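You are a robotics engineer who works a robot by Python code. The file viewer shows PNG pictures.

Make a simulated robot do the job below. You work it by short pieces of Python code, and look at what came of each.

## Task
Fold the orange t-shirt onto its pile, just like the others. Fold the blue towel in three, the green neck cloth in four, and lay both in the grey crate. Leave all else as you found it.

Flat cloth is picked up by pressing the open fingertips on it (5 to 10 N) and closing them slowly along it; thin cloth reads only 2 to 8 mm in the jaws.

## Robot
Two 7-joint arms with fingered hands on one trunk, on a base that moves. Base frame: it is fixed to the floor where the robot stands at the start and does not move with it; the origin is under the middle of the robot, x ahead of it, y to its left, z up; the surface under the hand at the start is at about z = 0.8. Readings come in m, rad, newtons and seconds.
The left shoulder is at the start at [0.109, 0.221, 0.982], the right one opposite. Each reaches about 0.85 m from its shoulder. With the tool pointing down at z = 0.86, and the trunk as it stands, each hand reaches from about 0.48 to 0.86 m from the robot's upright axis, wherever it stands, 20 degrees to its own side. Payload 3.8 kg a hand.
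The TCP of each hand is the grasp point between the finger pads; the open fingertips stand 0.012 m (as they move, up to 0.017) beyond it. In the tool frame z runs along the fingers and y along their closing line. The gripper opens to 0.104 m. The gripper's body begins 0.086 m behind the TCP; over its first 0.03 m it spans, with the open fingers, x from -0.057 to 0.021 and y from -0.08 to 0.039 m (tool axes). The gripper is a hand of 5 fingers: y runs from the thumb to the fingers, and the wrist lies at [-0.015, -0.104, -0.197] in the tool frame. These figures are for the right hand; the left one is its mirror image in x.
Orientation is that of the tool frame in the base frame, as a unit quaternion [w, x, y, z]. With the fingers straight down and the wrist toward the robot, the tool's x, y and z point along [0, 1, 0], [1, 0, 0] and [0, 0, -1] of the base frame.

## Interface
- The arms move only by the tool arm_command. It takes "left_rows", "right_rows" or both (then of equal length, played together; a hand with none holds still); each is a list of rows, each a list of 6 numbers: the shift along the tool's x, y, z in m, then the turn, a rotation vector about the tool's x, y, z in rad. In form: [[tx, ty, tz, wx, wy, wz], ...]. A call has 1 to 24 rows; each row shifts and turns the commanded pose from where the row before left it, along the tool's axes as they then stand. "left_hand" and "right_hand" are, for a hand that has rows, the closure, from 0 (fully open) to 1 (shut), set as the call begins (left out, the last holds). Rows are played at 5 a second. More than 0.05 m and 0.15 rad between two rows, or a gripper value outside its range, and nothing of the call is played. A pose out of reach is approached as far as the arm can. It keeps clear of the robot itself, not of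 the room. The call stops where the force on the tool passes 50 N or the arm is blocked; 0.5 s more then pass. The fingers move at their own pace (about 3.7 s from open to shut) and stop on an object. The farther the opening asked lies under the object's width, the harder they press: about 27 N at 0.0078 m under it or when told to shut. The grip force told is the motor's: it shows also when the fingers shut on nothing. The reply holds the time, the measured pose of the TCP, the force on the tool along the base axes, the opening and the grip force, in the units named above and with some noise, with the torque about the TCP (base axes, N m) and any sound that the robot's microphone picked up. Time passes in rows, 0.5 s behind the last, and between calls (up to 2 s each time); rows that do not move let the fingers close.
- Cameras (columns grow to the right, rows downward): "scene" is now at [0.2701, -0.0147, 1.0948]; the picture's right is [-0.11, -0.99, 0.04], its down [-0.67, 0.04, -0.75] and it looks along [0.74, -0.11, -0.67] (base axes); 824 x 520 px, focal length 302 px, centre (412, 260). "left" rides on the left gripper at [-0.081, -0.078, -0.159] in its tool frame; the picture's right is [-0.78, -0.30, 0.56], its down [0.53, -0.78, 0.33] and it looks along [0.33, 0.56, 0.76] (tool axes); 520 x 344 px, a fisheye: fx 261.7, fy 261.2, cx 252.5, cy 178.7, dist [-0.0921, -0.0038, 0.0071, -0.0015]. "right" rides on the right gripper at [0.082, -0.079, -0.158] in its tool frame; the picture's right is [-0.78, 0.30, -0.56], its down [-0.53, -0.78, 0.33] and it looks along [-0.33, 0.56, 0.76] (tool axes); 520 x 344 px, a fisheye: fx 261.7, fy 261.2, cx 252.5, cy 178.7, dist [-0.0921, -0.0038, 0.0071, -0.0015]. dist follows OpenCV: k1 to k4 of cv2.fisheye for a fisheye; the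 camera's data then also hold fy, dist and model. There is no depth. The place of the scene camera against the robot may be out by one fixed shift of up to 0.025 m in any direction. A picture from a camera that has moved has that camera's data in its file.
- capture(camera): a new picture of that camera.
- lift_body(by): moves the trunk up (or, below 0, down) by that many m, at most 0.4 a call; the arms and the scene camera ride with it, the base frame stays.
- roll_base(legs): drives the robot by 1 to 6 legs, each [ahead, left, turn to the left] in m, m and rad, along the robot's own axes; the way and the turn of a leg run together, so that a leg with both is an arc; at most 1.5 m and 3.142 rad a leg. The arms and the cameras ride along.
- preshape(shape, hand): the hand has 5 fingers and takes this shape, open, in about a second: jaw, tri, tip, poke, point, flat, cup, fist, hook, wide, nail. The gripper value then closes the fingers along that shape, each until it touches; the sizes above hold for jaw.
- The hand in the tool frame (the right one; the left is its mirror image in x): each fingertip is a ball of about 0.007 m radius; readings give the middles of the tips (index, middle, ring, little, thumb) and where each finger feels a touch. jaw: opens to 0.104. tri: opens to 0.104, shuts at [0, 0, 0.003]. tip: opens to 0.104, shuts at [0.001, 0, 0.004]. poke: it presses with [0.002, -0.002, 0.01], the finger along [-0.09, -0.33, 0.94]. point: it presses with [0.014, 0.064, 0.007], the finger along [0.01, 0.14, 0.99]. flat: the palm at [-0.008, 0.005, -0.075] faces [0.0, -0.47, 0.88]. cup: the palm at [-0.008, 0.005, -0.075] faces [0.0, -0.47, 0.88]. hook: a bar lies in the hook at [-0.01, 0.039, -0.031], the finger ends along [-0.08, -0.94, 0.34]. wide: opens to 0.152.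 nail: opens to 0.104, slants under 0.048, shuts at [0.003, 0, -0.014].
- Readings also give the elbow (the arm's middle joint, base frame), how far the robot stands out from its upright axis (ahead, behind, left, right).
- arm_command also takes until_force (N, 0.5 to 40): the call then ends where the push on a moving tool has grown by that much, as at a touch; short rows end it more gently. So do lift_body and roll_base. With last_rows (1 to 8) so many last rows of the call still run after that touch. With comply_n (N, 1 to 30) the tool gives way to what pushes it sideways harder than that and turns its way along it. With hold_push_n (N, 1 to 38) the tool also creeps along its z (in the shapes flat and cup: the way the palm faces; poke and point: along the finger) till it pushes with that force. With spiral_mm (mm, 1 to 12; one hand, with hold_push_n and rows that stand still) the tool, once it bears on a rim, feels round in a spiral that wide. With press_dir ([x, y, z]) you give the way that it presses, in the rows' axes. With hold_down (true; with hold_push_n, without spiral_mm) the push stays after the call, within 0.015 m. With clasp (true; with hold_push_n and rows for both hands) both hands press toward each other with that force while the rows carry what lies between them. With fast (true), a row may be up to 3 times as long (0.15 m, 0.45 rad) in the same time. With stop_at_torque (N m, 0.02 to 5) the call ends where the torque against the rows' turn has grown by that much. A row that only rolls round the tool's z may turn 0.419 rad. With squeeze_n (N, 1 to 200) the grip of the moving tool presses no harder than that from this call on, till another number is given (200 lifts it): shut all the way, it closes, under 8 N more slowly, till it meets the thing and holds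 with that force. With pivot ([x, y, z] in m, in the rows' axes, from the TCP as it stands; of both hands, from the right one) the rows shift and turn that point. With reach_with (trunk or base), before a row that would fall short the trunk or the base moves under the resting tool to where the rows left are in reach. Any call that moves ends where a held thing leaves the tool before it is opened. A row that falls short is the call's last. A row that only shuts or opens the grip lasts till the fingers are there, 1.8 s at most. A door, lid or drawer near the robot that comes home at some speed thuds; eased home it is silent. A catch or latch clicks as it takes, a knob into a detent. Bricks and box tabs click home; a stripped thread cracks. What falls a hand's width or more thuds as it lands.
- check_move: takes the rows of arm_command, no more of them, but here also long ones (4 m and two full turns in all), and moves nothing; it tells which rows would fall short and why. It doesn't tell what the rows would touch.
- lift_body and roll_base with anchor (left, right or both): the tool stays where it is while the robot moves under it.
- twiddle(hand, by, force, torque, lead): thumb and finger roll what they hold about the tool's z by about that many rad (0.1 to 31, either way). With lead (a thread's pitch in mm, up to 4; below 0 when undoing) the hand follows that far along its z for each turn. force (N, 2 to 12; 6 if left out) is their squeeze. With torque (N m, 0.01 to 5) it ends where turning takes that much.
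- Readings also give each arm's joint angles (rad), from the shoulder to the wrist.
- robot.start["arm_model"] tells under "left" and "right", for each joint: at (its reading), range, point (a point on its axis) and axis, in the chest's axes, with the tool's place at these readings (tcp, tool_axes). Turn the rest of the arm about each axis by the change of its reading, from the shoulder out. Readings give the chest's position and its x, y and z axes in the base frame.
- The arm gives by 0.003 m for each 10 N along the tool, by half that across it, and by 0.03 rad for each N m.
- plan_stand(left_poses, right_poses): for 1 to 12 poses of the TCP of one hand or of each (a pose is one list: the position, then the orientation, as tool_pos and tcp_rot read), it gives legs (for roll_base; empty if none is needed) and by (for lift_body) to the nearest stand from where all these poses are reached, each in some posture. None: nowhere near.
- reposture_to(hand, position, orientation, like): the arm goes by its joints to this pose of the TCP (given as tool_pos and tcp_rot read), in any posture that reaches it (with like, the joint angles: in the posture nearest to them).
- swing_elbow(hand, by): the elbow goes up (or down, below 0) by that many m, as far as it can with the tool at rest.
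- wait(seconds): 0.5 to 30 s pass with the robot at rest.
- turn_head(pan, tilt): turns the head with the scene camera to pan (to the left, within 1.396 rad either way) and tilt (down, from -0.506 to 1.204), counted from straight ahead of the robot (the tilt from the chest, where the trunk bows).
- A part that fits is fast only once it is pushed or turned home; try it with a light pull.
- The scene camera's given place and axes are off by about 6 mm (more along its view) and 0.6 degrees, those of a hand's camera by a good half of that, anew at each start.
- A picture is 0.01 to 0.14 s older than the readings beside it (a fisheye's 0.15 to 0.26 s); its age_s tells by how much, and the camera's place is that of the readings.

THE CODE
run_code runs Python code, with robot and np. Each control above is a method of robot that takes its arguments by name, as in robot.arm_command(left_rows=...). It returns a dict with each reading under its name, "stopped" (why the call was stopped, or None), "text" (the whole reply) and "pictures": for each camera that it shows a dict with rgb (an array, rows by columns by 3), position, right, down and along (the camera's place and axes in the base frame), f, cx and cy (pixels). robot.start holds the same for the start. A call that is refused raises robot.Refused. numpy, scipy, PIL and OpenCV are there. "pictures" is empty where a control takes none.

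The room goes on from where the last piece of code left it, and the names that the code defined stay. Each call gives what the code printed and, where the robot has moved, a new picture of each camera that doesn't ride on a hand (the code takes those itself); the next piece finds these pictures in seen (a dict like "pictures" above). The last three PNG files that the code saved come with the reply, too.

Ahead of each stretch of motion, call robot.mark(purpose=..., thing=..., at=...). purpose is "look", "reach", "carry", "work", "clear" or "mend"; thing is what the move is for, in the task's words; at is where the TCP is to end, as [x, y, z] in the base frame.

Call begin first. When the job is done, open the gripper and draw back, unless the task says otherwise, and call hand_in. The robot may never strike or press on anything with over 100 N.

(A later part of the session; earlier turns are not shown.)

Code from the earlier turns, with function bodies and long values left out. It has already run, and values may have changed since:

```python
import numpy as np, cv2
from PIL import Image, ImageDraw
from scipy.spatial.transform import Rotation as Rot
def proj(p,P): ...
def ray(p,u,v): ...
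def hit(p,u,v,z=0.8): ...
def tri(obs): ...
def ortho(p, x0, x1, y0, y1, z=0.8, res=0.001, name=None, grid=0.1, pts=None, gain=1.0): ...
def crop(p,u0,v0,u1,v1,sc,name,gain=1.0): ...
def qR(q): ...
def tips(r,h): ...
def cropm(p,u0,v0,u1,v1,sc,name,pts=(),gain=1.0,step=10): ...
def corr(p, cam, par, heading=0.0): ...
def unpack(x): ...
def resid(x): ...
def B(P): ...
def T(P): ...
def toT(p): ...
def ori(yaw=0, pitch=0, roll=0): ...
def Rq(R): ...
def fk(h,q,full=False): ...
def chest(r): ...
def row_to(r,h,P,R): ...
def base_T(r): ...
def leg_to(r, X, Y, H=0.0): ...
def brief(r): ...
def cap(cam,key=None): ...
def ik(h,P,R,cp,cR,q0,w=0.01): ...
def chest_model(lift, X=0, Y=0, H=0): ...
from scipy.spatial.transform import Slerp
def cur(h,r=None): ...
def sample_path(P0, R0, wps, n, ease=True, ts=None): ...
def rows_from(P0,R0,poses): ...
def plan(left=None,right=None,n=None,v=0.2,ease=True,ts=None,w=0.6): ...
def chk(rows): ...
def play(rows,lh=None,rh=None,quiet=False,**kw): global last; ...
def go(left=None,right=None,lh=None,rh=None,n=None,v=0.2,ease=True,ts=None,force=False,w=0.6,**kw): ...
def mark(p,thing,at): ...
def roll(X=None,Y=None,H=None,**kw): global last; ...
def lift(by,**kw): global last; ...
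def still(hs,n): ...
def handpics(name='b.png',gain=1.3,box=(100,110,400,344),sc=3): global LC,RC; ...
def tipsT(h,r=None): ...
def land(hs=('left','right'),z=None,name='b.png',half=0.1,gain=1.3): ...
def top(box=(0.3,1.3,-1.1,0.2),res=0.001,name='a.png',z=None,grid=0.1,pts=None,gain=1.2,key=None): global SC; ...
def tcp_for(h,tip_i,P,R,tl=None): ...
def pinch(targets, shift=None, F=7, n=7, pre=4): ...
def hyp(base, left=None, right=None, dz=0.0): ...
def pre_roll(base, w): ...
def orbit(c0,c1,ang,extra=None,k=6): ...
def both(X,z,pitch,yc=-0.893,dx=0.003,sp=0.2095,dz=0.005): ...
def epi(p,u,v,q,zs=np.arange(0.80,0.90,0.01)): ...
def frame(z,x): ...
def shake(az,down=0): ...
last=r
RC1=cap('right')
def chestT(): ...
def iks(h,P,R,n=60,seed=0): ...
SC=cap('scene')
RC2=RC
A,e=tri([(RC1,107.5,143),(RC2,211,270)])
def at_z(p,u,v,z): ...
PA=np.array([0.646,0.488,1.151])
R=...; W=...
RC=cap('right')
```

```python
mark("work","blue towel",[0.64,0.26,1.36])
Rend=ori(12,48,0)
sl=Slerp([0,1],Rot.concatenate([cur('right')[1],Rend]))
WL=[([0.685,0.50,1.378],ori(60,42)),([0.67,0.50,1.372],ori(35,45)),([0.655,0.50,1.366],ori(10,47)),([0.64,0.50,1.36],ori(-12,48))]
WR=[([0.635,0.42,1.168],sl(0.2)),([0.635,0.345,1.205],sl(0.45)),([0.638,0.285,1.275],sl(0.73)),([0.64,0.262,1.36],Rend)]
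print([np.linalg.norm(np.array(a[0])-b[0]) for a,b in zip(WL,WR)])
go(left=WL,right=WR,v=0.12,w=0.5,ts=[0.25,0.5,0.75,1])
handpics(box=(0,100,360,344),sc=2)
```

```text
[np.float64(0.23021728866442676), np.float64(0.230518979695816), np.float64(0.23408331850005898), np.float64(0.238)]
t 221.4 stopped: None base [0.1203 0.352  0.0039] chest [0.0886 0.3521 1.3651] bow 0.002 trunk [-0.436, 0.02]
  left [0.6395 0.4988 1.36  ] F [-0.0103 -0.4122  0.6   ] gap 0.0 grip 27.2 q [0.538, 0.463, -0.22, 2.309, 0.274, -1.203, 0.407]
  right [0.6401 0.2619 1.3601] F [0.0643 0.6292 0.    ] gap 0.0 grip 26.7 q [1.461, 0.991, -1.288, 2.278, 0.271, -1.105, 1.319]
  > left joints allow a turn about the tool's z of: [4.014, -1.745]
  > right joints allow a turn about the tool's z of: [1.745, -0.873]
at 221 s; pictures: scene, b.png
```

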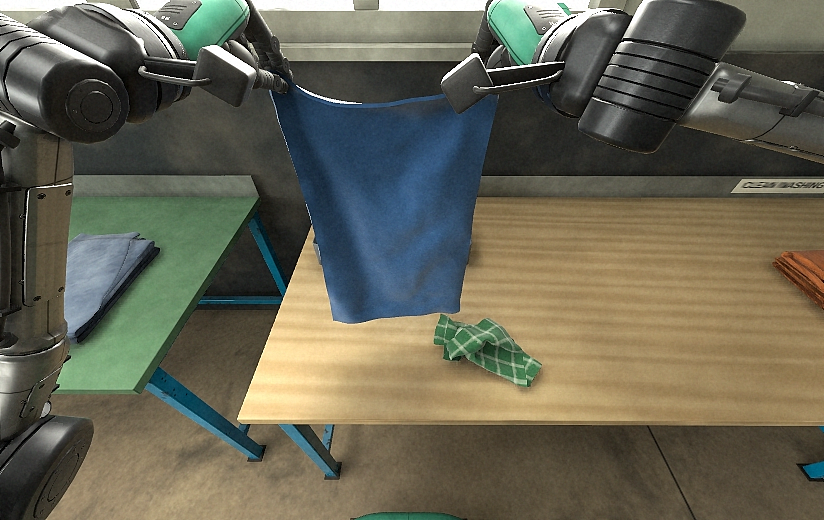

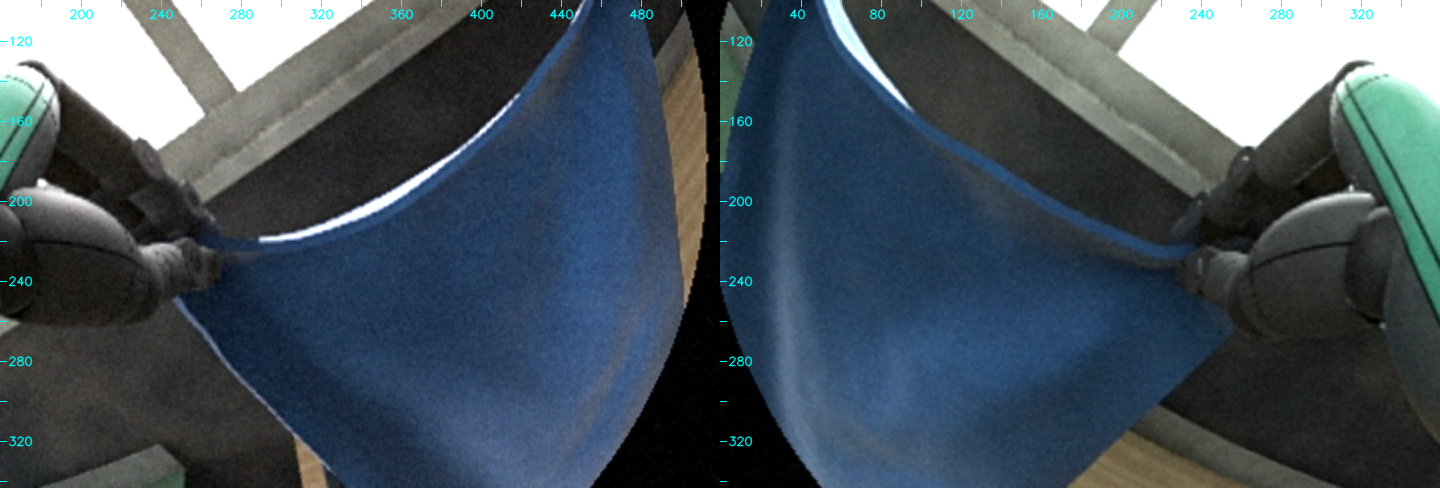

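```python
SC=cap('scene')
for uv in[(333,321),(461,311)]:
    d=ray(SC,*uv);o=SC['position'];print(o+d*(0.65-o[0])/d[0])
mark("work","blue towel",[0.76,0.61,0.95])
roll(X=-0.06,Y=0.465,H=0)
def tw(X,z,pitch,yc=0.492,sp=0.243,dz=0.005,yaw=10,dx=0):
    return ([X-dx,yc+sp/2,z],ori(-yaw,pitch,0)),([X+dx,yc-sp/2,z+dz],ori(yaw,pitch,0))
def go2(pts,**kw): return go([p[0] for p in pts],[p[1] for p in pts],**kw)
pts=[tw(0.425,1.32,32),tw(0.405,1.255,22)]
print(chk(plan([p[0] for p in pts],[p[1] for p in pts],v=0.1)))
go2(pts,v=0.1)
handpics(box=(0,100,360,344),sc=2)
```

```text
[0.65   0.5333 0.8364]
[0.65   0.2249 0.8791]
t 225.8 stopped: None base [-0.062   0.4658 -0.0001] chest [-0.0922  0.4663  1.3654] bow 0.001 trunk [-0.435, 0.021]
  left [0.4591 0.6105 1.3612] F [-0.2595 -0.6728  0.5   ] gap 0.0 grip 27.0 q [0.538, 0.463, -0.22, 2.309, 0.272, -1.203, 0.407]
  right [0.4585 0.374  1.3614] F [-0.0011  0.922   0.3   ] gap 0.0 grip 27.6 q [1.461, 0.991, -1.288, 2.278, 0.269, -1.105, 1.321]
every row is in reach
t 227.8 stopped: None base [-0.0616  0.4656 -0.0001] chest [-0.0906  0.4653  1.3678] bow 0.002 trunk [-0.435, 0.021]
  left [0.4067 0.6121 1.2541] F [ 0.24   -1.0735  0.2   ] gap 0.0 grip 26.8 q [0.48, 0.496, -0.272, 2.356, 0.384, -1.595, 0.449]
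  right [0.4072 0.37   1.2591] F [ 0.1286  1.2584 -0.1   ] gap 0.0 grip 26.8 q [1.454, 0.974, -1.332, 2.313, 0.661, -1.3, 1.223]
  > left joints allow a turn about the tool's z of: [3.84, -0.698]
  > right joints allow a turn about the tool's z of: [1.745, -4.014]
at 228 s; pictures: scene, b.png
```

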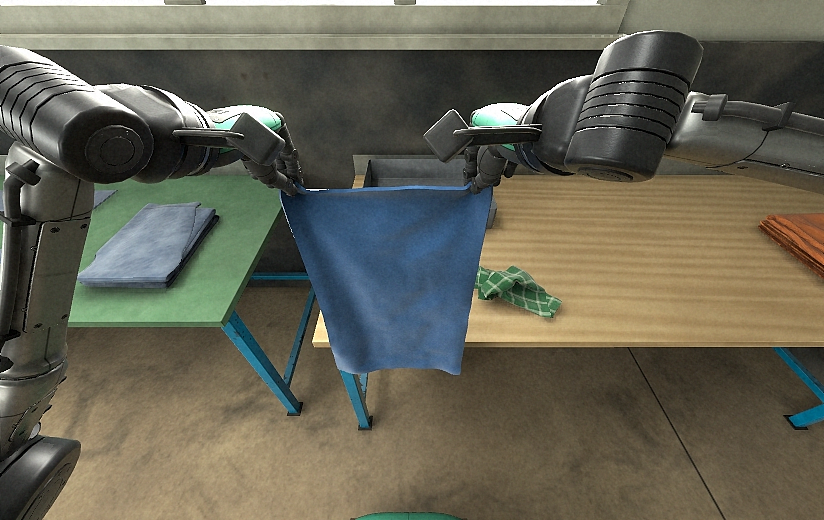

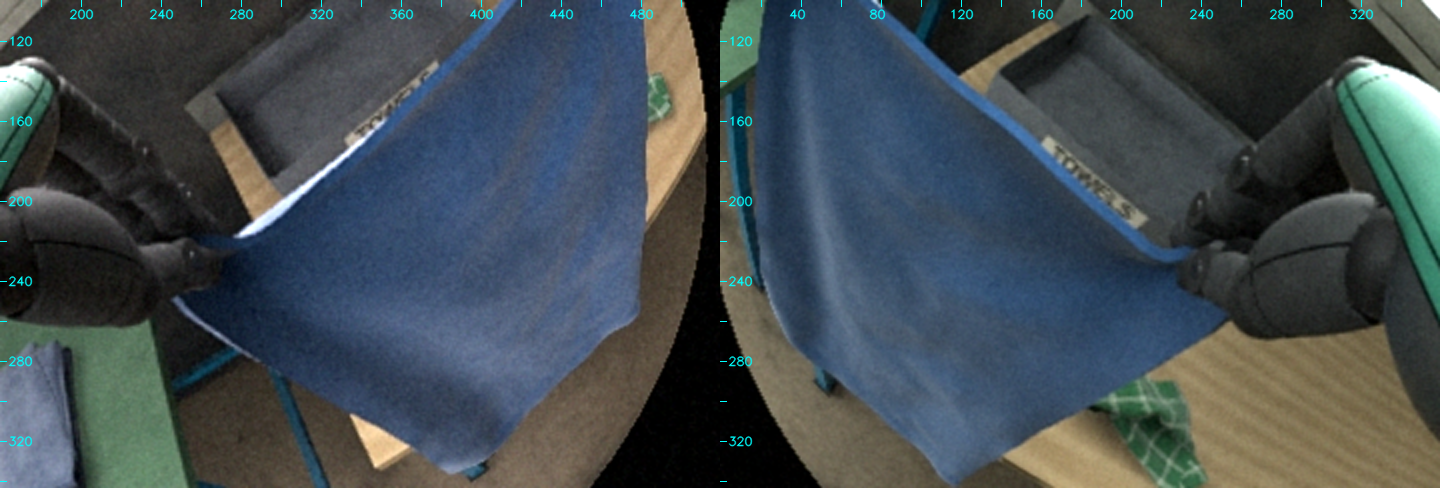

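```python
r=robot.wait(seconds=1.0);last=r
SC=cap('scene');LC=cap('left');RC=cap('right')
a=cropm(SC,310,330,490,400,5,None,gain=1.3);b=cropm(LC,360,240,510,344,3,None,gain=1.5);c=cropm(RC,10,240,160,344,3,None,gain=1.5)
Image.fromarray(np.vstack([a,np.hstack([b,c])])).save('a.png')
```

```text
at 231 s; pictures: scene, a.png
```

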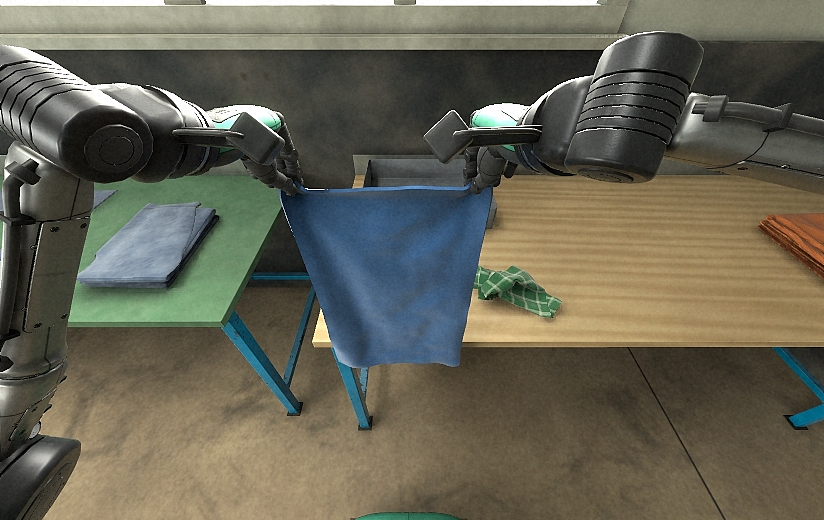

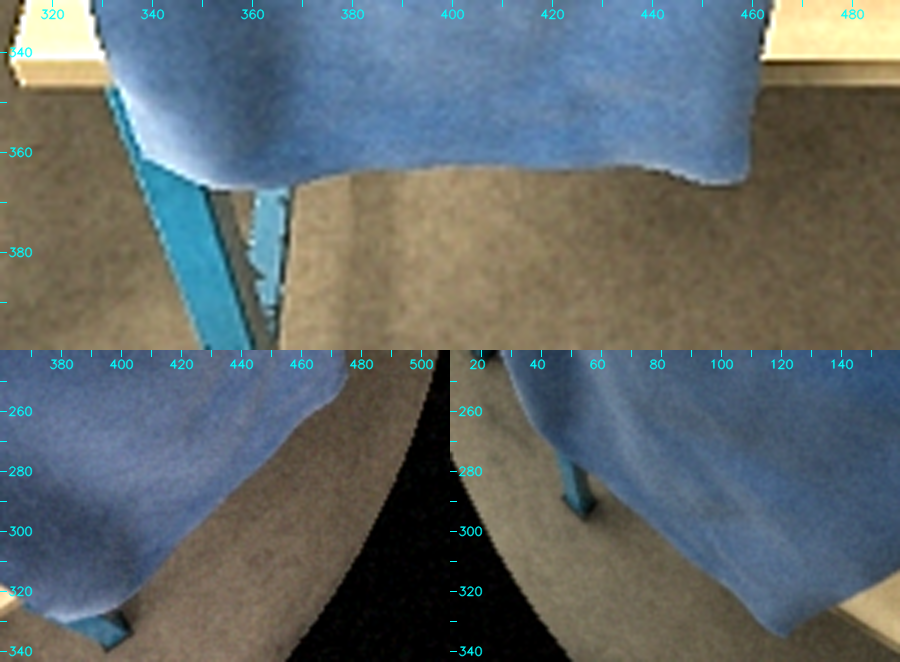

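```python
go2([tw(0.48,1.248,24),tw(0.56,1.17,28),tw(0.64,1.09,32)],v=0.12)
_=top(box=(0.3,1.0,0.0,0.8),z=0.805,res=0.0008,grid=0.05)
```

```text
t 235.1 stopped: None base [-0.0616  0.4656 -0.0001] chest [-0.0908  0.4651  1.3651] bow 0.002 trunk [-0.435, 0.021]
  left [0.6398 0.6139 1.0892] F [ 0.0023 -1.8439  0.3   ] gap 0.0 grip 27.0 q [0.635, 0.281, -0.426, 1.307, 0.23, -0.62, 0.264]
  right [0.6394 0.3697 1.0941] F [-0.0241  1.9415  0.2   ] gap 0.0 grip 27.4 q [1.175, 0.522, -1.421, 1.276, 0.134, -0.592, 1.271]
  > left joints allow a turn about the tool's z of: [1.396, -1.92]
  > right joints allow a turn about the tool's z of: [1.745, -1.396]
at 235 s; pictures: scene, a.png
```

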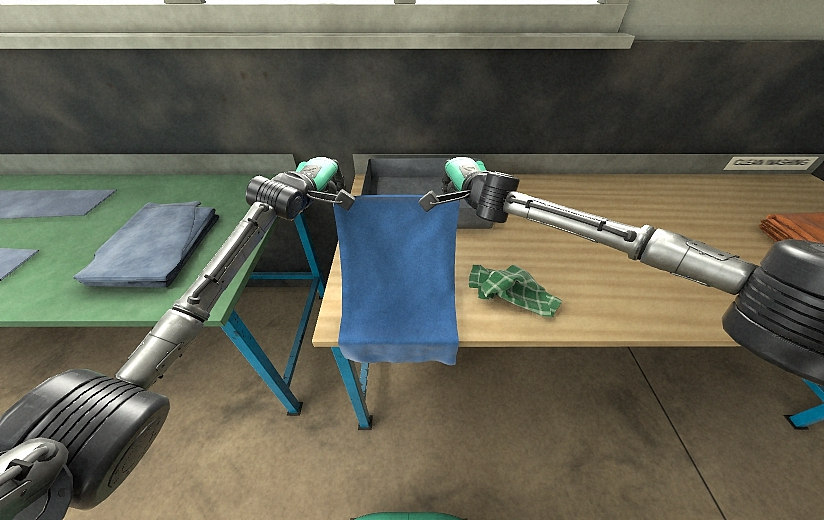

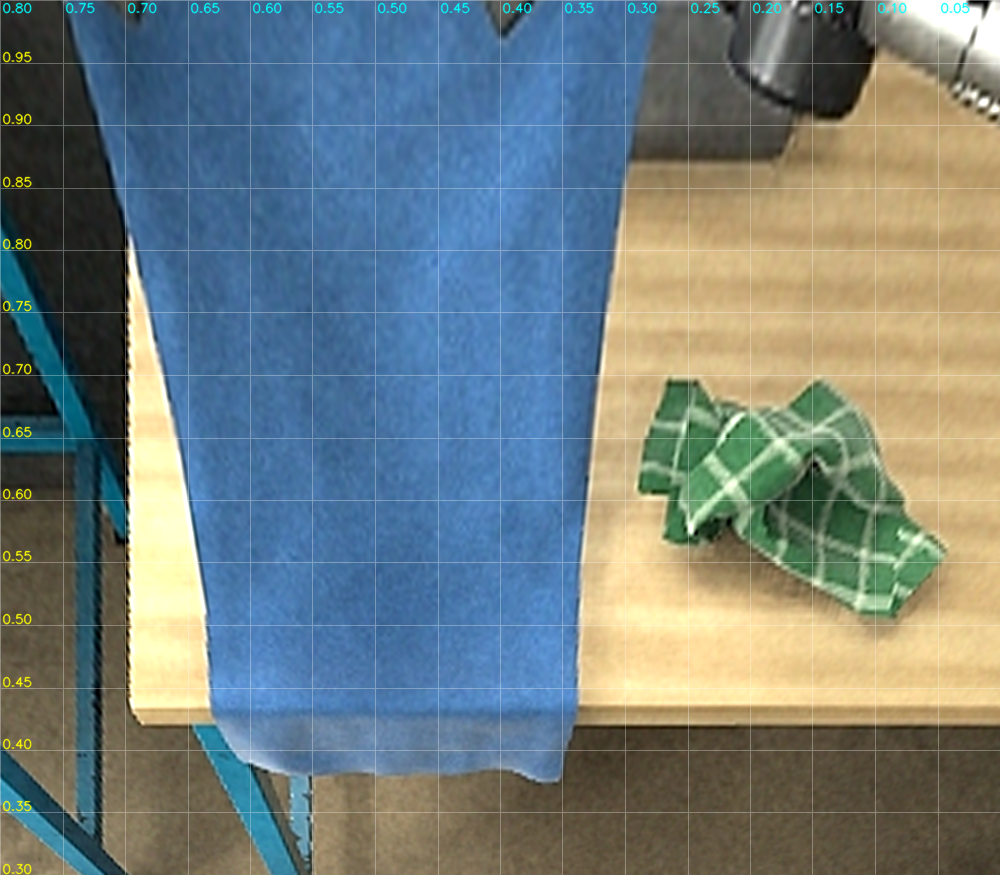

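```python
roll(X=0.0)
_=top(box=(0.3,1.0,0.0,0.8),z=0.805,res=0.0008,grid=0.05)
LC=cap('left');RC=cap('right')
a=cropm(LC,230,170,520,344,3,None,gain=1.3,step=20);b=cropm(RC,0,170,290,344,3,None,gain=1.5,step=20)
Image.fromarray(np.hstack([a,b])).save('b.png')
```

```text
t 237.3 stopped: None base [ 0.0045  0.4665 -0.0011] chest [-0.0265  0.4652  1.3654] bow 0.004 trunk [-0.435, 0.022]
  left [0.7031 0.6139 1.0872] F [ 0.0677 -2.1367  0.4   ] gap 0.0 grip 26.8 q [0.635, 0.281, -0.426, 1.307, 0.229, -0.62, 0.264]
  right [0.7027 0.3698 1.0919] F [ 0.0953  1.8657 -0.2   ] gap 0.0 grip 26.6 q [1.173, 0.524, -1.421, 1.278, 0.133, -0.593, 1.272]
at 238 s; pictures: scene, a.png, b.png
```

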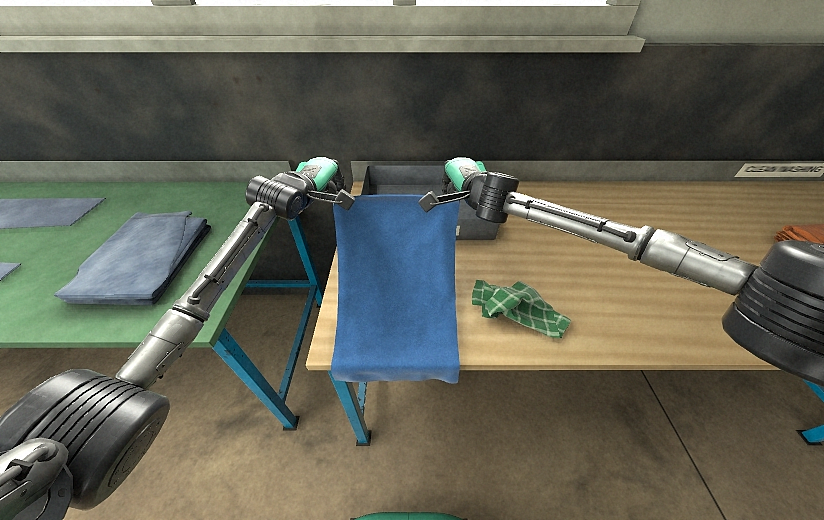

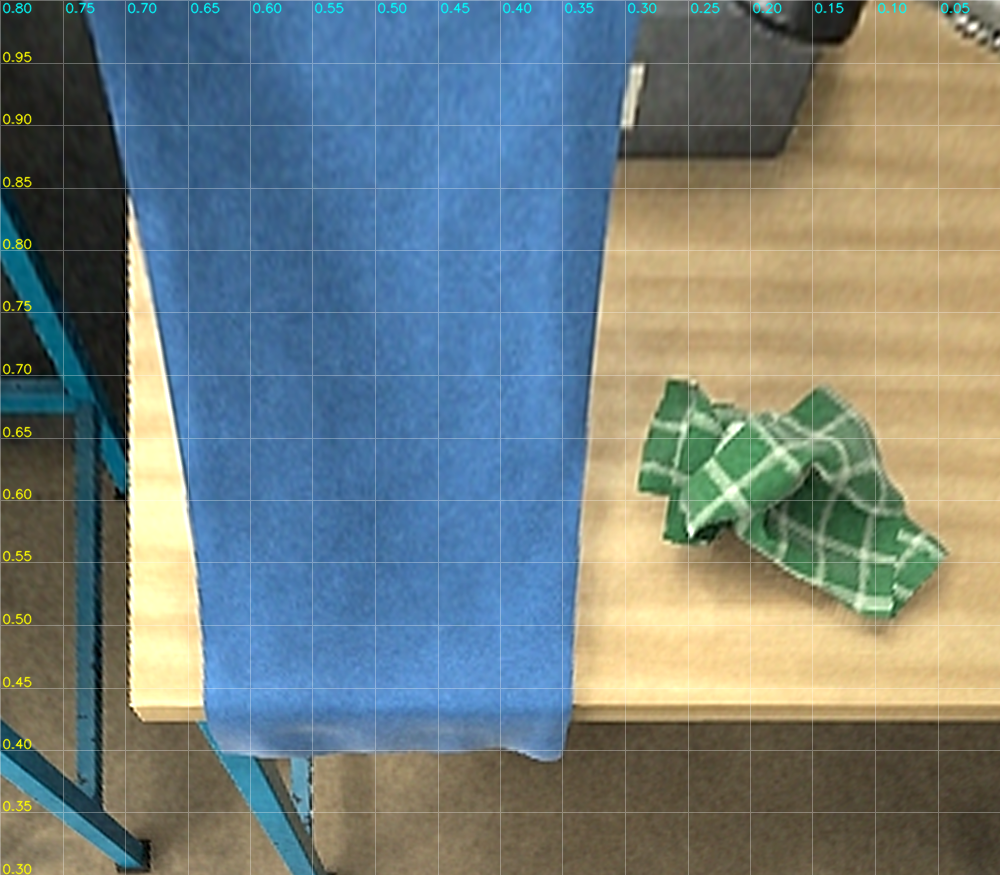

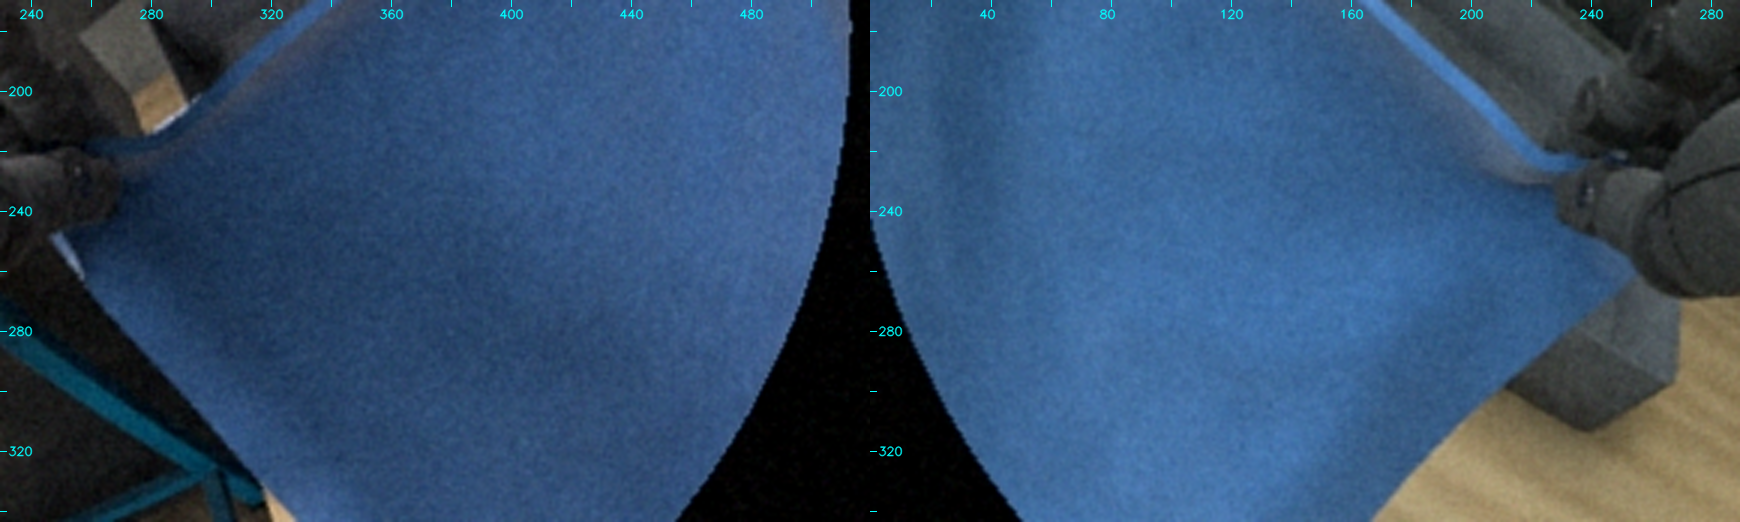

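```python
def bluemask(p):
    im=p['rgb'].astype(float); return im[...,2]-im[...,0]
m=bluemask(SC);prof=[]
for v in range(214,378,6):
    row=cv2.GaussianBlur(m,(0,0),0.6)[v,300:480]; idx=np.where(row>12)[0]
    # contiguous run around centre
    c=95; l=c; r_=c
    while row[l-1]>10 and l>1: l-=1
    while row[r_+1]>10 and r_<178: r_+=1
    ul,ur=300+l-.5,300+r_+.5
    dl,dr=ray(SC,ul,v),ray(SC,ur,v);al=np.array(SC['along']);dl/=dl@al;dr/=dr@al
    t=0.293/np.linalg.norm(dl-dr);P=SC['position']+t*(dl+dr)/2;prof.append(P);print(v,ur-ul,P)
```

```text
214 126.0 [0.6885 0.4886 1.0429]
220 126.0 [0.6787 0.4886 1.033 ]
226 123.0 [0.6824 0.4908 1.0124]
232 121.0 [0.6815 0.4914 0.9946]
238 122.0 [0.6667 0.4899 0.9882]
244 121.0 [0.661  0.4915 0.974 ]
250 118.0 [0.6644 0.4913 0.9511]
256 117.0 [0.6585 0.4904 0.936 ]
262 117.0 [0.6479 0.4904 0.9254]
268 117.0 [0.6374 0.4904 0.9147]
274 117.0 [0.6268 0.4904 0.904 ]
280 117.0 [0.6162 0.4904 0.8934]
286 117.0 [0.6056 0.4904 0.8827]
292 118.0 [0.591  0.4889 0.877 ]
298 118.0 [0.5805 0.4889 0.8664]
304 118.0 [0.57   0.4889 0.8559]
310 119.0 [0.5558 0.4898 0.8505]
316 119.0 [0.5454 0.4898 0.84  ]
322 120.0 [0.5315 0.4883 0.8347]
328 121.0 [0.5178 0.4892 0.8296]
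334 121.0 [0.5075 0.4892 0.8193]
340 123.0 [0.4911 0.4886 0.8196]
346 124.0 [0.4781 0.4895 0.8147]
352 126.0 [0.4625 0.4889 0.815 ]
358 127.0 [0.45   0.4897 0.8103]
364 129.0 [0.4352 0.4891 0.8107]
370 130.0 [0.4233 0.49   0.8061]
376 130.0 [0.4137 0.4922 0.7965]
at 238 s; pictures: none, as the robot has not moved
```

```python
mark("work","blue towel",[0.588,0.613,0.84])
lift(-0.125)
go2([tw(0.70,0.95,36,sp=0.242),tw(0.66,0.925,40,sp=0.242),tw(0.615,0.878,44,sp=0.242),tw(0.592,0.84,46,sp=0.242)],v=0.12)
_=top(box=(0.3,1.0,0.0,0.8),z=0.808,res=0.0008,grid=0.05)
handpics(box=(0,100,360,344),sc=2)
```

```text
t 239.9 stopped: None base [ 0.0041  0.4665 -0.0011] chest [-0.0132  0.4651  1.2388] bow 0.056 trunk [-0.31, 0.147]
  left [0.701  0.6138 0.966 ] F [ 0.1424 -1.0953  0.1   ] gap 0.0 grip 26.9 q [0.613, 0.23, -0.323, 1.405, 0.211, -0.681, 0.173]
  right [0.7005 0.3699 0.9706] F [ 0.0746  1.0414 -0.4   ] gap 0.0 grip 27.2 q [0.791, 0.356, -0.719, 1.377, 0.098, -0.688, 0.641]
t 242.9 stopped: None base [ 0.0041  0.4665 -0.0011] chest [-0.013   0.4651  1.2389] bow 0.057 trunk [-0.31, 0.147]
  left [0.5919 0.6131 0.8379] F [ 0.1309 -0.5856  0.7   ] gap 0.0 grip 27.0 q [0.077, 0.145, -0.194, 1.527, -0.042, -0.075, 0.185]
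  right [0.5924 0.3709 0.8434] F [-0.0115  0.5098  0.6   ] gap 0.0 grip 27.4 q [0.113, 0.086, -0.305, 1.51, -0.817, -0.15, 0.925]
  > left joints allow a turn about the tool's z of: [5.236, -0.175]
  > right joints allow a turn about the tool's z of: [0.175, -5.411]
at 243 s; pictures: scene, a.png, b.png
```

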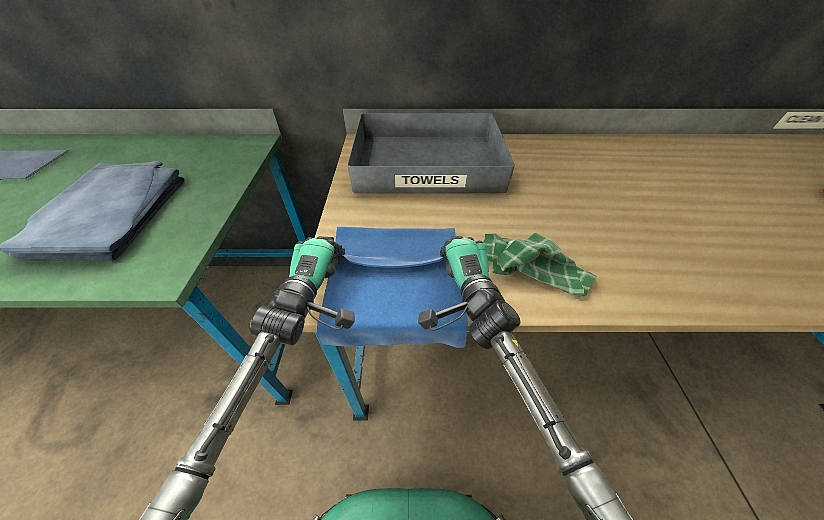

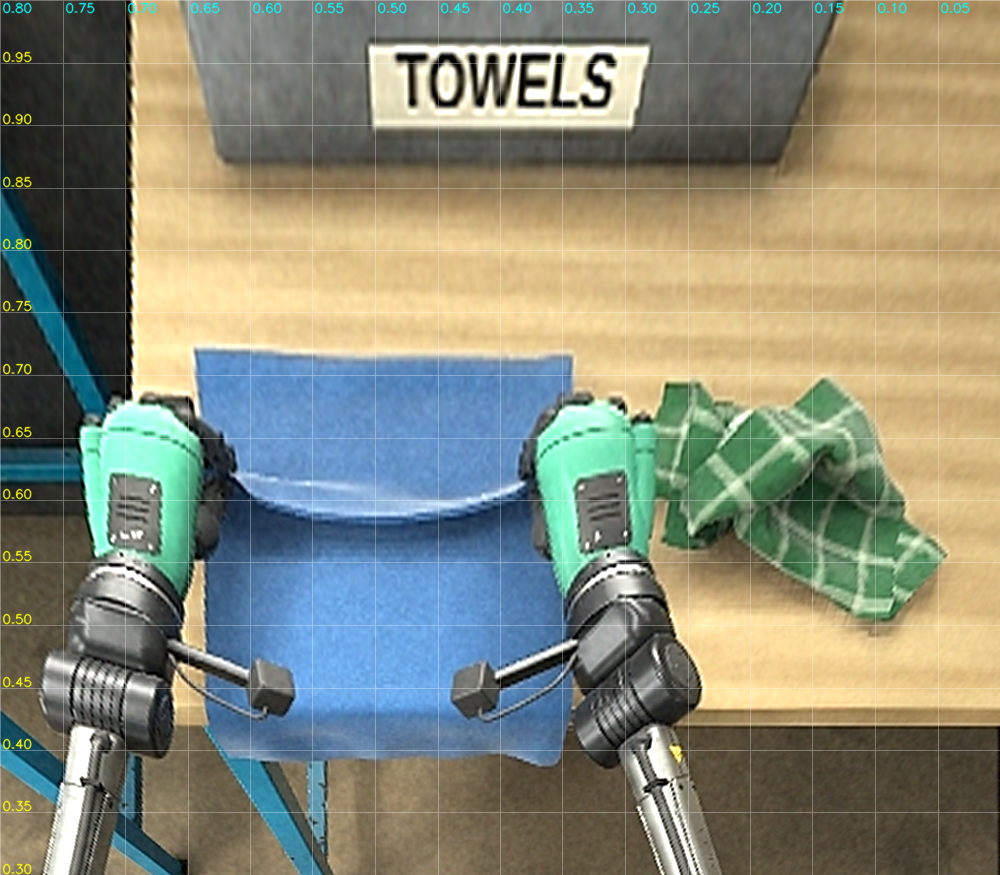

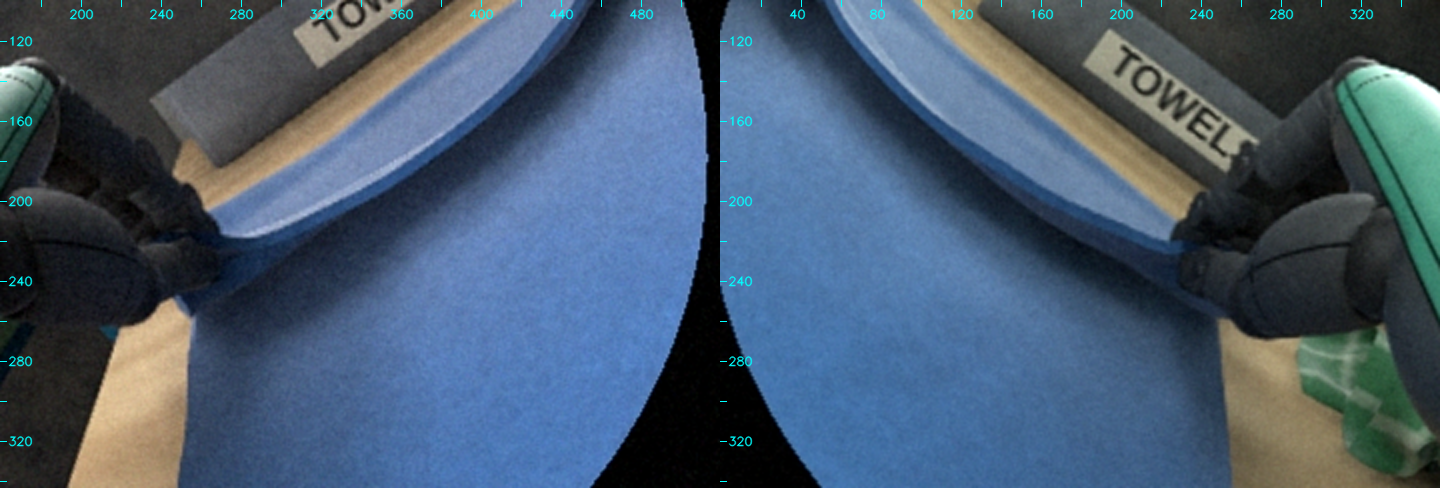

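```python
mark("clear","blue towel",[0.55,0.613,0.85])
go2([tw(0.590,0.84,46,sp=0.242)],n=5,lh=0.66,rh=0.66,quiet=True)
mark("reach","blue towel",[0.375,0.615,0.815])
pts=[tw(0.545,0.848,46,sp=0.244),tw(0.44,0.868,44,sp=0.25),tw(0.36,0.83,42,sp=0.252,yc=0.49)]
print(chk(plan([p[0] for p in pts],[p[1] for p in pts],v=0.16)))
go2(pts,v=0.16,lh=0.6,rh=0.6)
_=top(box=(0.3,1.0,0.0,0.8),z=0.808,res=0.0008,grid=0.05)
handpics(box=(100,110,400,344),sc=3)
```

```text
every row is in reach
t 246.6 stopped: None base [ 0.0041  0.4665 -0.0011] chest [-0.0132  0.4653  1.2386] bow 0.057 trunk [-0.31, 0.147]
  left [0.3602 0.6165 0.8308] F [ 0.1848 -0.3686  0.5   ] gap 0.0413 grip 0.0 q [-0.712, 0.127, -0.112, 2.128, -0.113, 0.033, 0.131]
  right [0.3592 0.3639 0.8334] F [0.4765 0.6188 0.3   ] gap 0.0421 grip 0.1 q [-0.709, -0.044, -0.192, 2.108, -1.07, 0.047, 0.902]
  > left joints allow a turn about the tool's z of: [1.222, -0.175]
  > right joints allow a turn about the tool's z of: [0.0, -5.411]
at 247 s; pictures: scene, a.png, b.png
```

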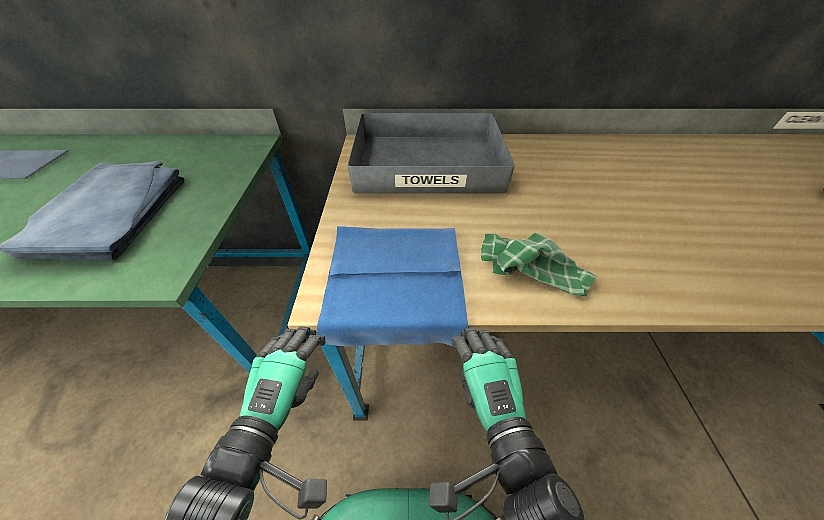

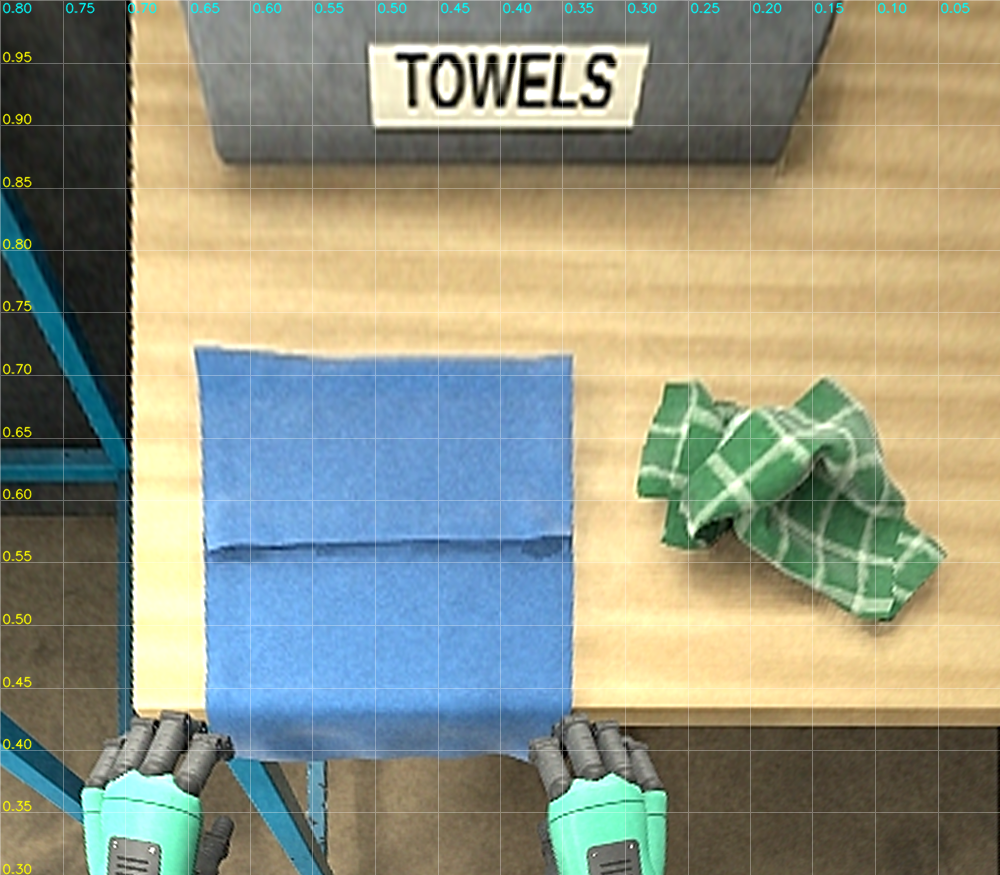

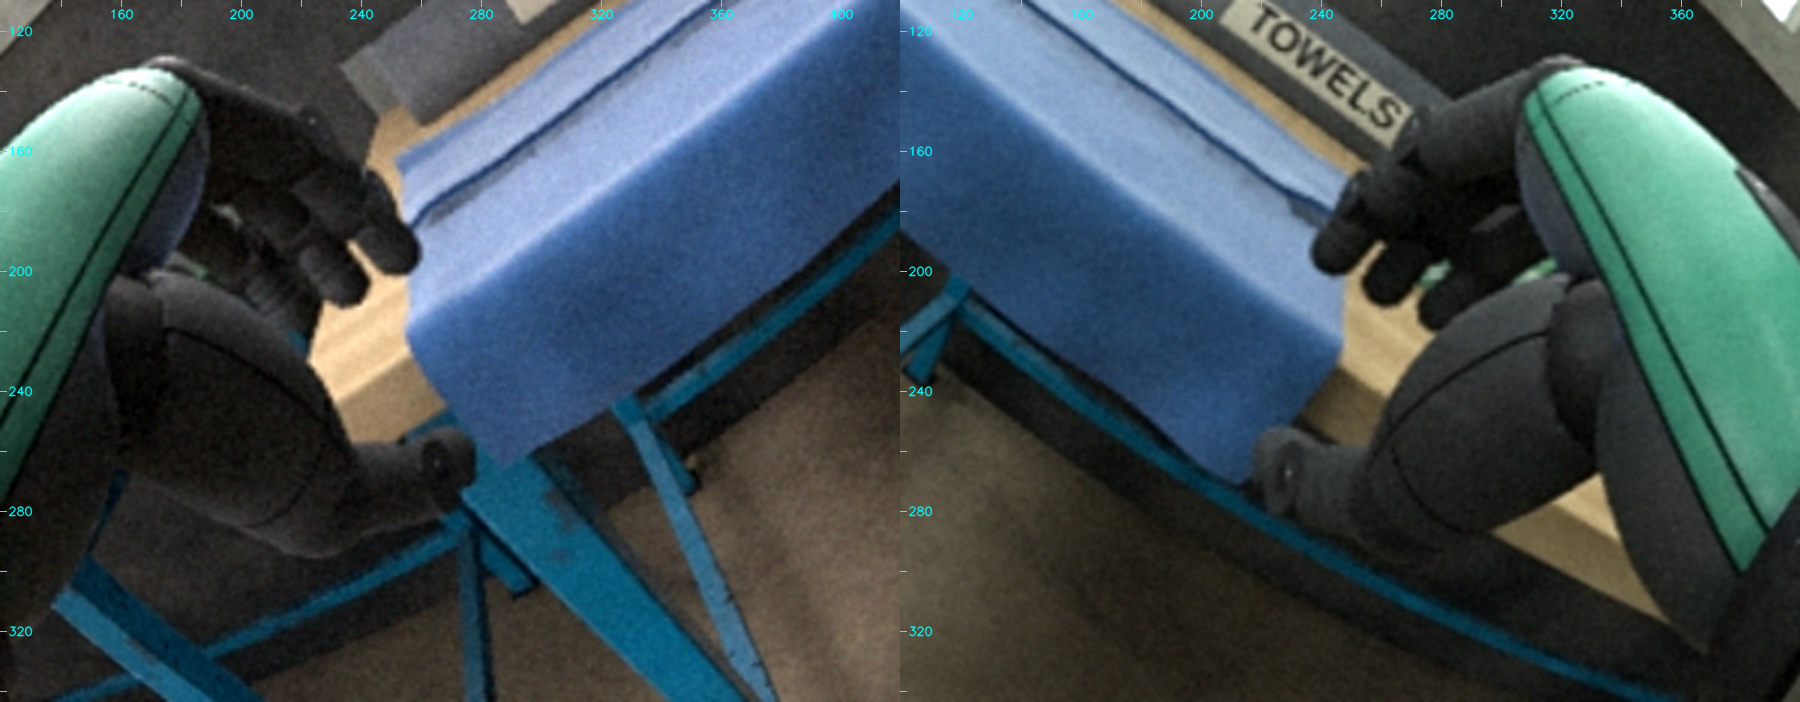

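```python
a=cropm(LC,240,80,520,300,3,None,gain=1.6,step=10);b=cropm(RC,0,80,280,300,3,None,gain=1.6,step=10)
Image.fromarray(np.hstack([a,b])).save('a.png')
for nm,C,uv,Y in(('L corner',LC,(286,265),0.637),('L edge',LC,(255,220),0.637),('R corner',RC,(216,272),0.343),('R edge',RC,(247,226),0.343)):
    d=ray(C,*uv);o=C['position'];P=o+d*(Y-o[1])/d[1];print(nm,P,proj(SC,P),proj(RC if C is LC else LC,P))
```

```text
L corner [0.4261 0.637  0.7452] [322.3408 343.6256] [ 38.2895 120.9507]
L edge [0.4502 0.637  0.8027] [318.3595 318.965 ] [64.5446 82.1034]
R corner [0.3993 0.343  0.7591] [466.2413 352.7779] [469.5122 113.1386]
R edge [0.4229 0.343  0.8103] [468.305  329.2163] [443.0877  76.0394]
at 247 s; pictures: a.png
```

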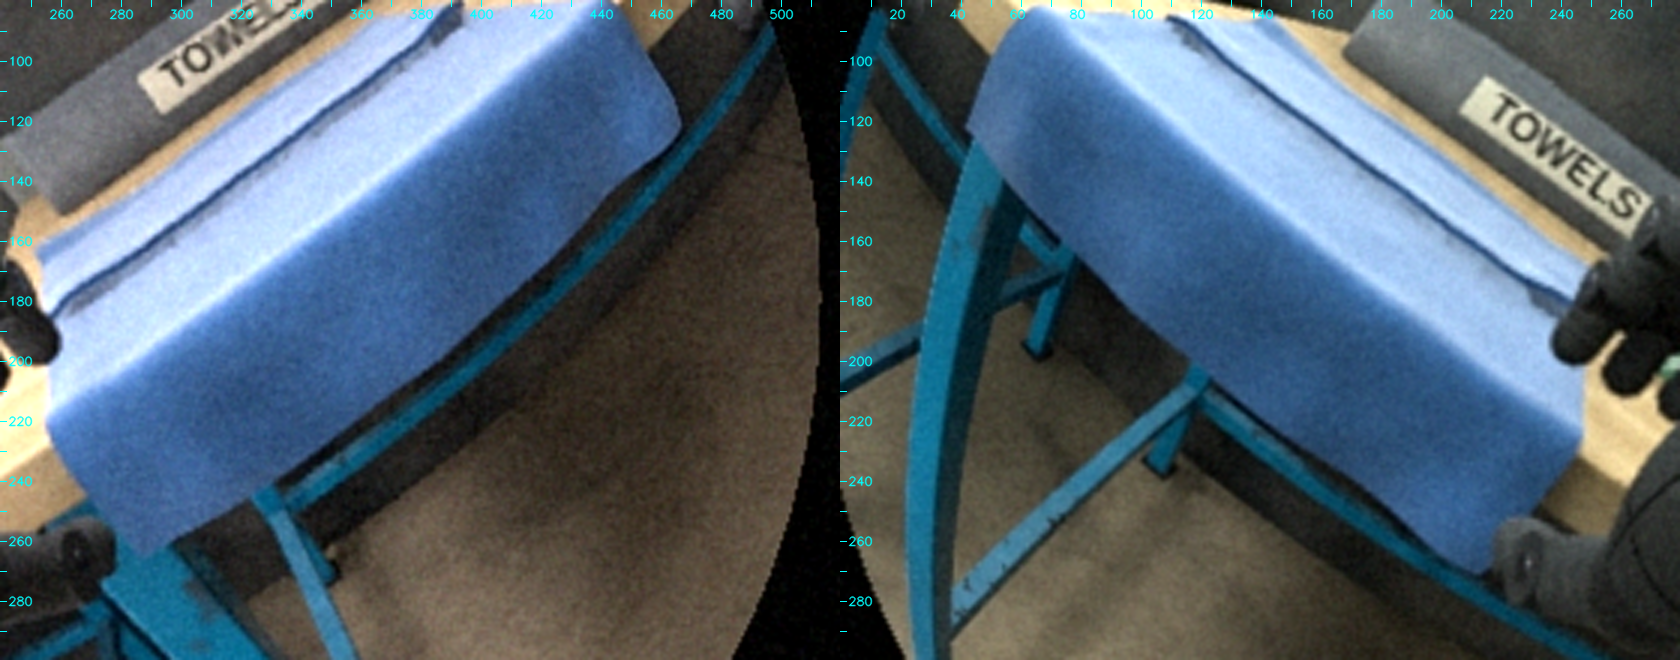

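```python
print(tri([(LC,286,265),(RC,42,123)]),tri([(RC,218,270),(LC,467,121)]))
mark("work","blue towel",[0.65,0.60,0.83])
oL,oR=ori(-8,22),ori(8,22)
pl=tcp_for('left',4,[0.595,0.595,0.822],oL);pr=tcp_for('right',4,[0.595,0.385,0.827],oR)
go(left=[([0.47,0.605,0.875],ori(-9,32)),(pl+[-0.02,0,0.025],oL),(pl,oL)],right=[([0.47,0.375,0.88],ori(9,32)),(pr+[-0.02,0,0.025],oR),(pr,oR)],v=0.18,quiet=True)
def press_slide(d,F=3,pre=4,n=5,down=0.005):
    rows={}
    for h in d:
        P,R=cur(h);P1=P+[0,0,-down]
        u=np.arange(1,n+1)/n;u=0.5*u+0.5*(3*u**2-2*u**3)
        rows[h]=rows_from(P,R,[(P1,R)]*pre+[(P1+np.array(d[h])*t,R) for t in u])
    pd=[float(v) for v in cur(next(iter(d)))[1].inv().apply([0,0,-1])]
    return play(rows,hold_push_n=F,press_dir=pd)
press_slide({'left':[0.035,0,0],'right':[0.035,0,0]},F=3,pre=5,down=0.006)
_=top(box=(0.3,1.0,0.0,0.8),z=0.808,res=0.0008,grid=0.05)
```

```text
(array([0.4414, 0.6414, 0.7369]), [array([-0.5, -0.7]), array([-0.4,  0.6])]) (array([0.4208, 0.3355, 0.7445]), [array([-1.7,  2.5]), array([-1.5, -2.1])])
t 251.8 stopped: None base [ 0.0041  0.4665 -0.0011] chest [-0.0138  0.4651  1.2384] bow 0.056 trunk [-0.31, 0.147]
  left [0.6544 0.5914 0.8264] F [-0.5201 -0.4237  2.2   ] gap 0.0414 grip 0.1 q [0.499, 0.192, -0.422, 1.267, 0.044, -0.618, 0.344]
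  right [0.6562 0.3882 0.8311] F [-0.6407  0.5741  2.6   ] gap 0.0418 grip 0.1 q [0.567, 0.148, -0.562, 1.216, -0.087, -0.639, 0.545]
  > left joints allow a turn about the tool's z of: [1.396, -1.745]
  > right joints allow a turn about the tool's z of: [1.571, -0.524]
at 252 s; pictures: scene, a.png
```

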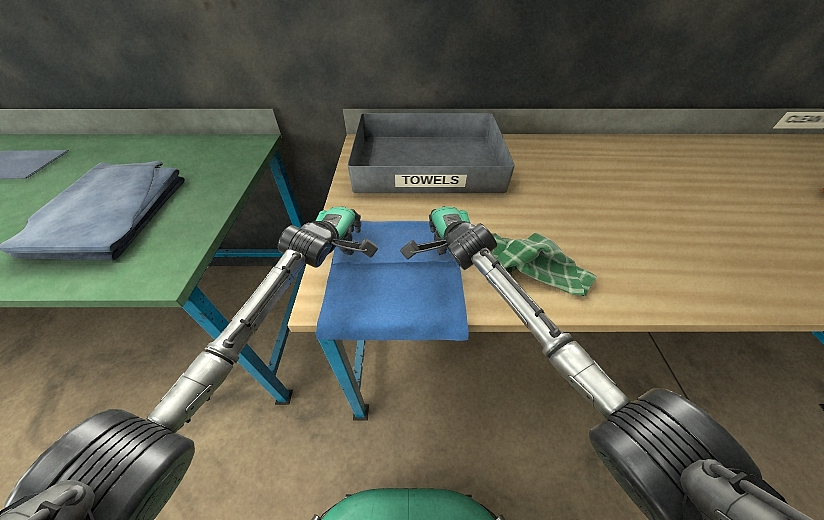

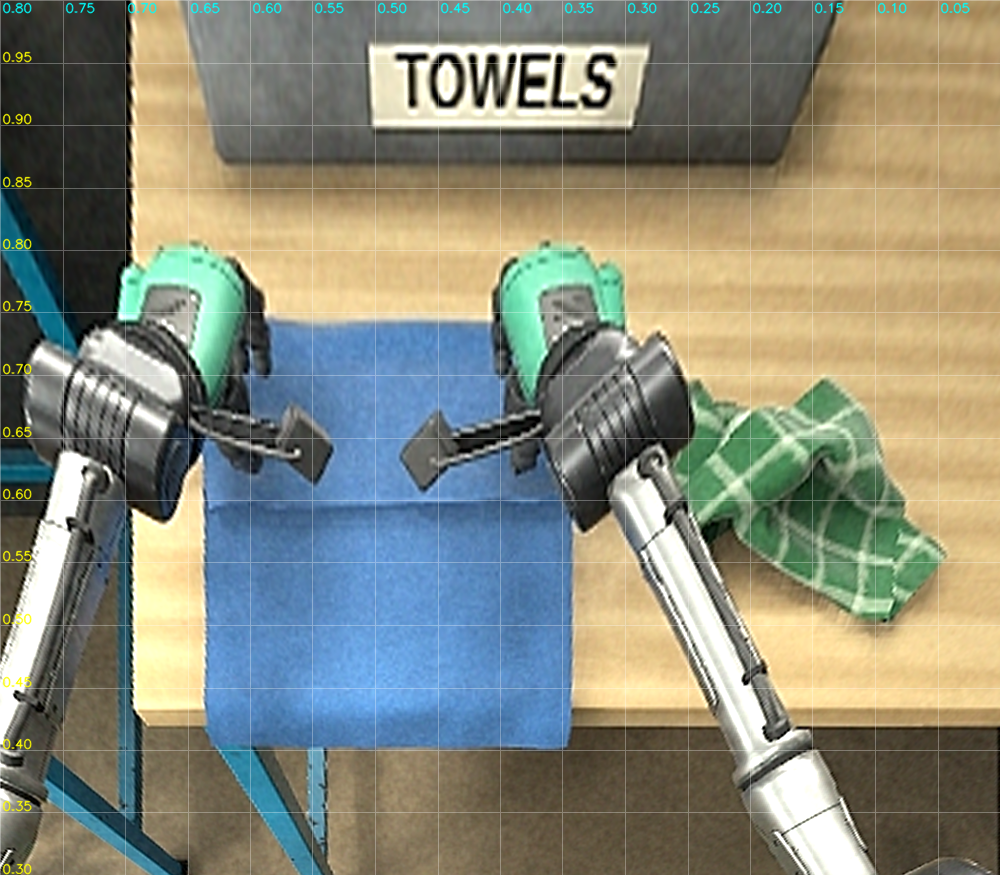

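```python
import inspect
print(cur('left'), cur('right'))
top(box=(0.33,0.95,-0.05,0.75),z=0.803,res=0.0008,grid=0.05)
```

```text
(array([0.6544, 0.5914, 0.8264]), Rotation.from_matrix(array([[ 0.1407,  0.9209,  0.3635],
                            [ 0.99  , -0.1327, -0.0471],
                            [ 0.0049,  0.3665, -0.9304]]))) (array([0.6562, 0.3882, 0.8311]), Rotation.from_matrix(array([[-0.1406,  0.9173,  0.3724],
                            [ 0.9901,  0.1321,  0.0484],
                            [-0.0048,  0.3755, -0.9268]])))
at 252 s; pictures: a.png
```

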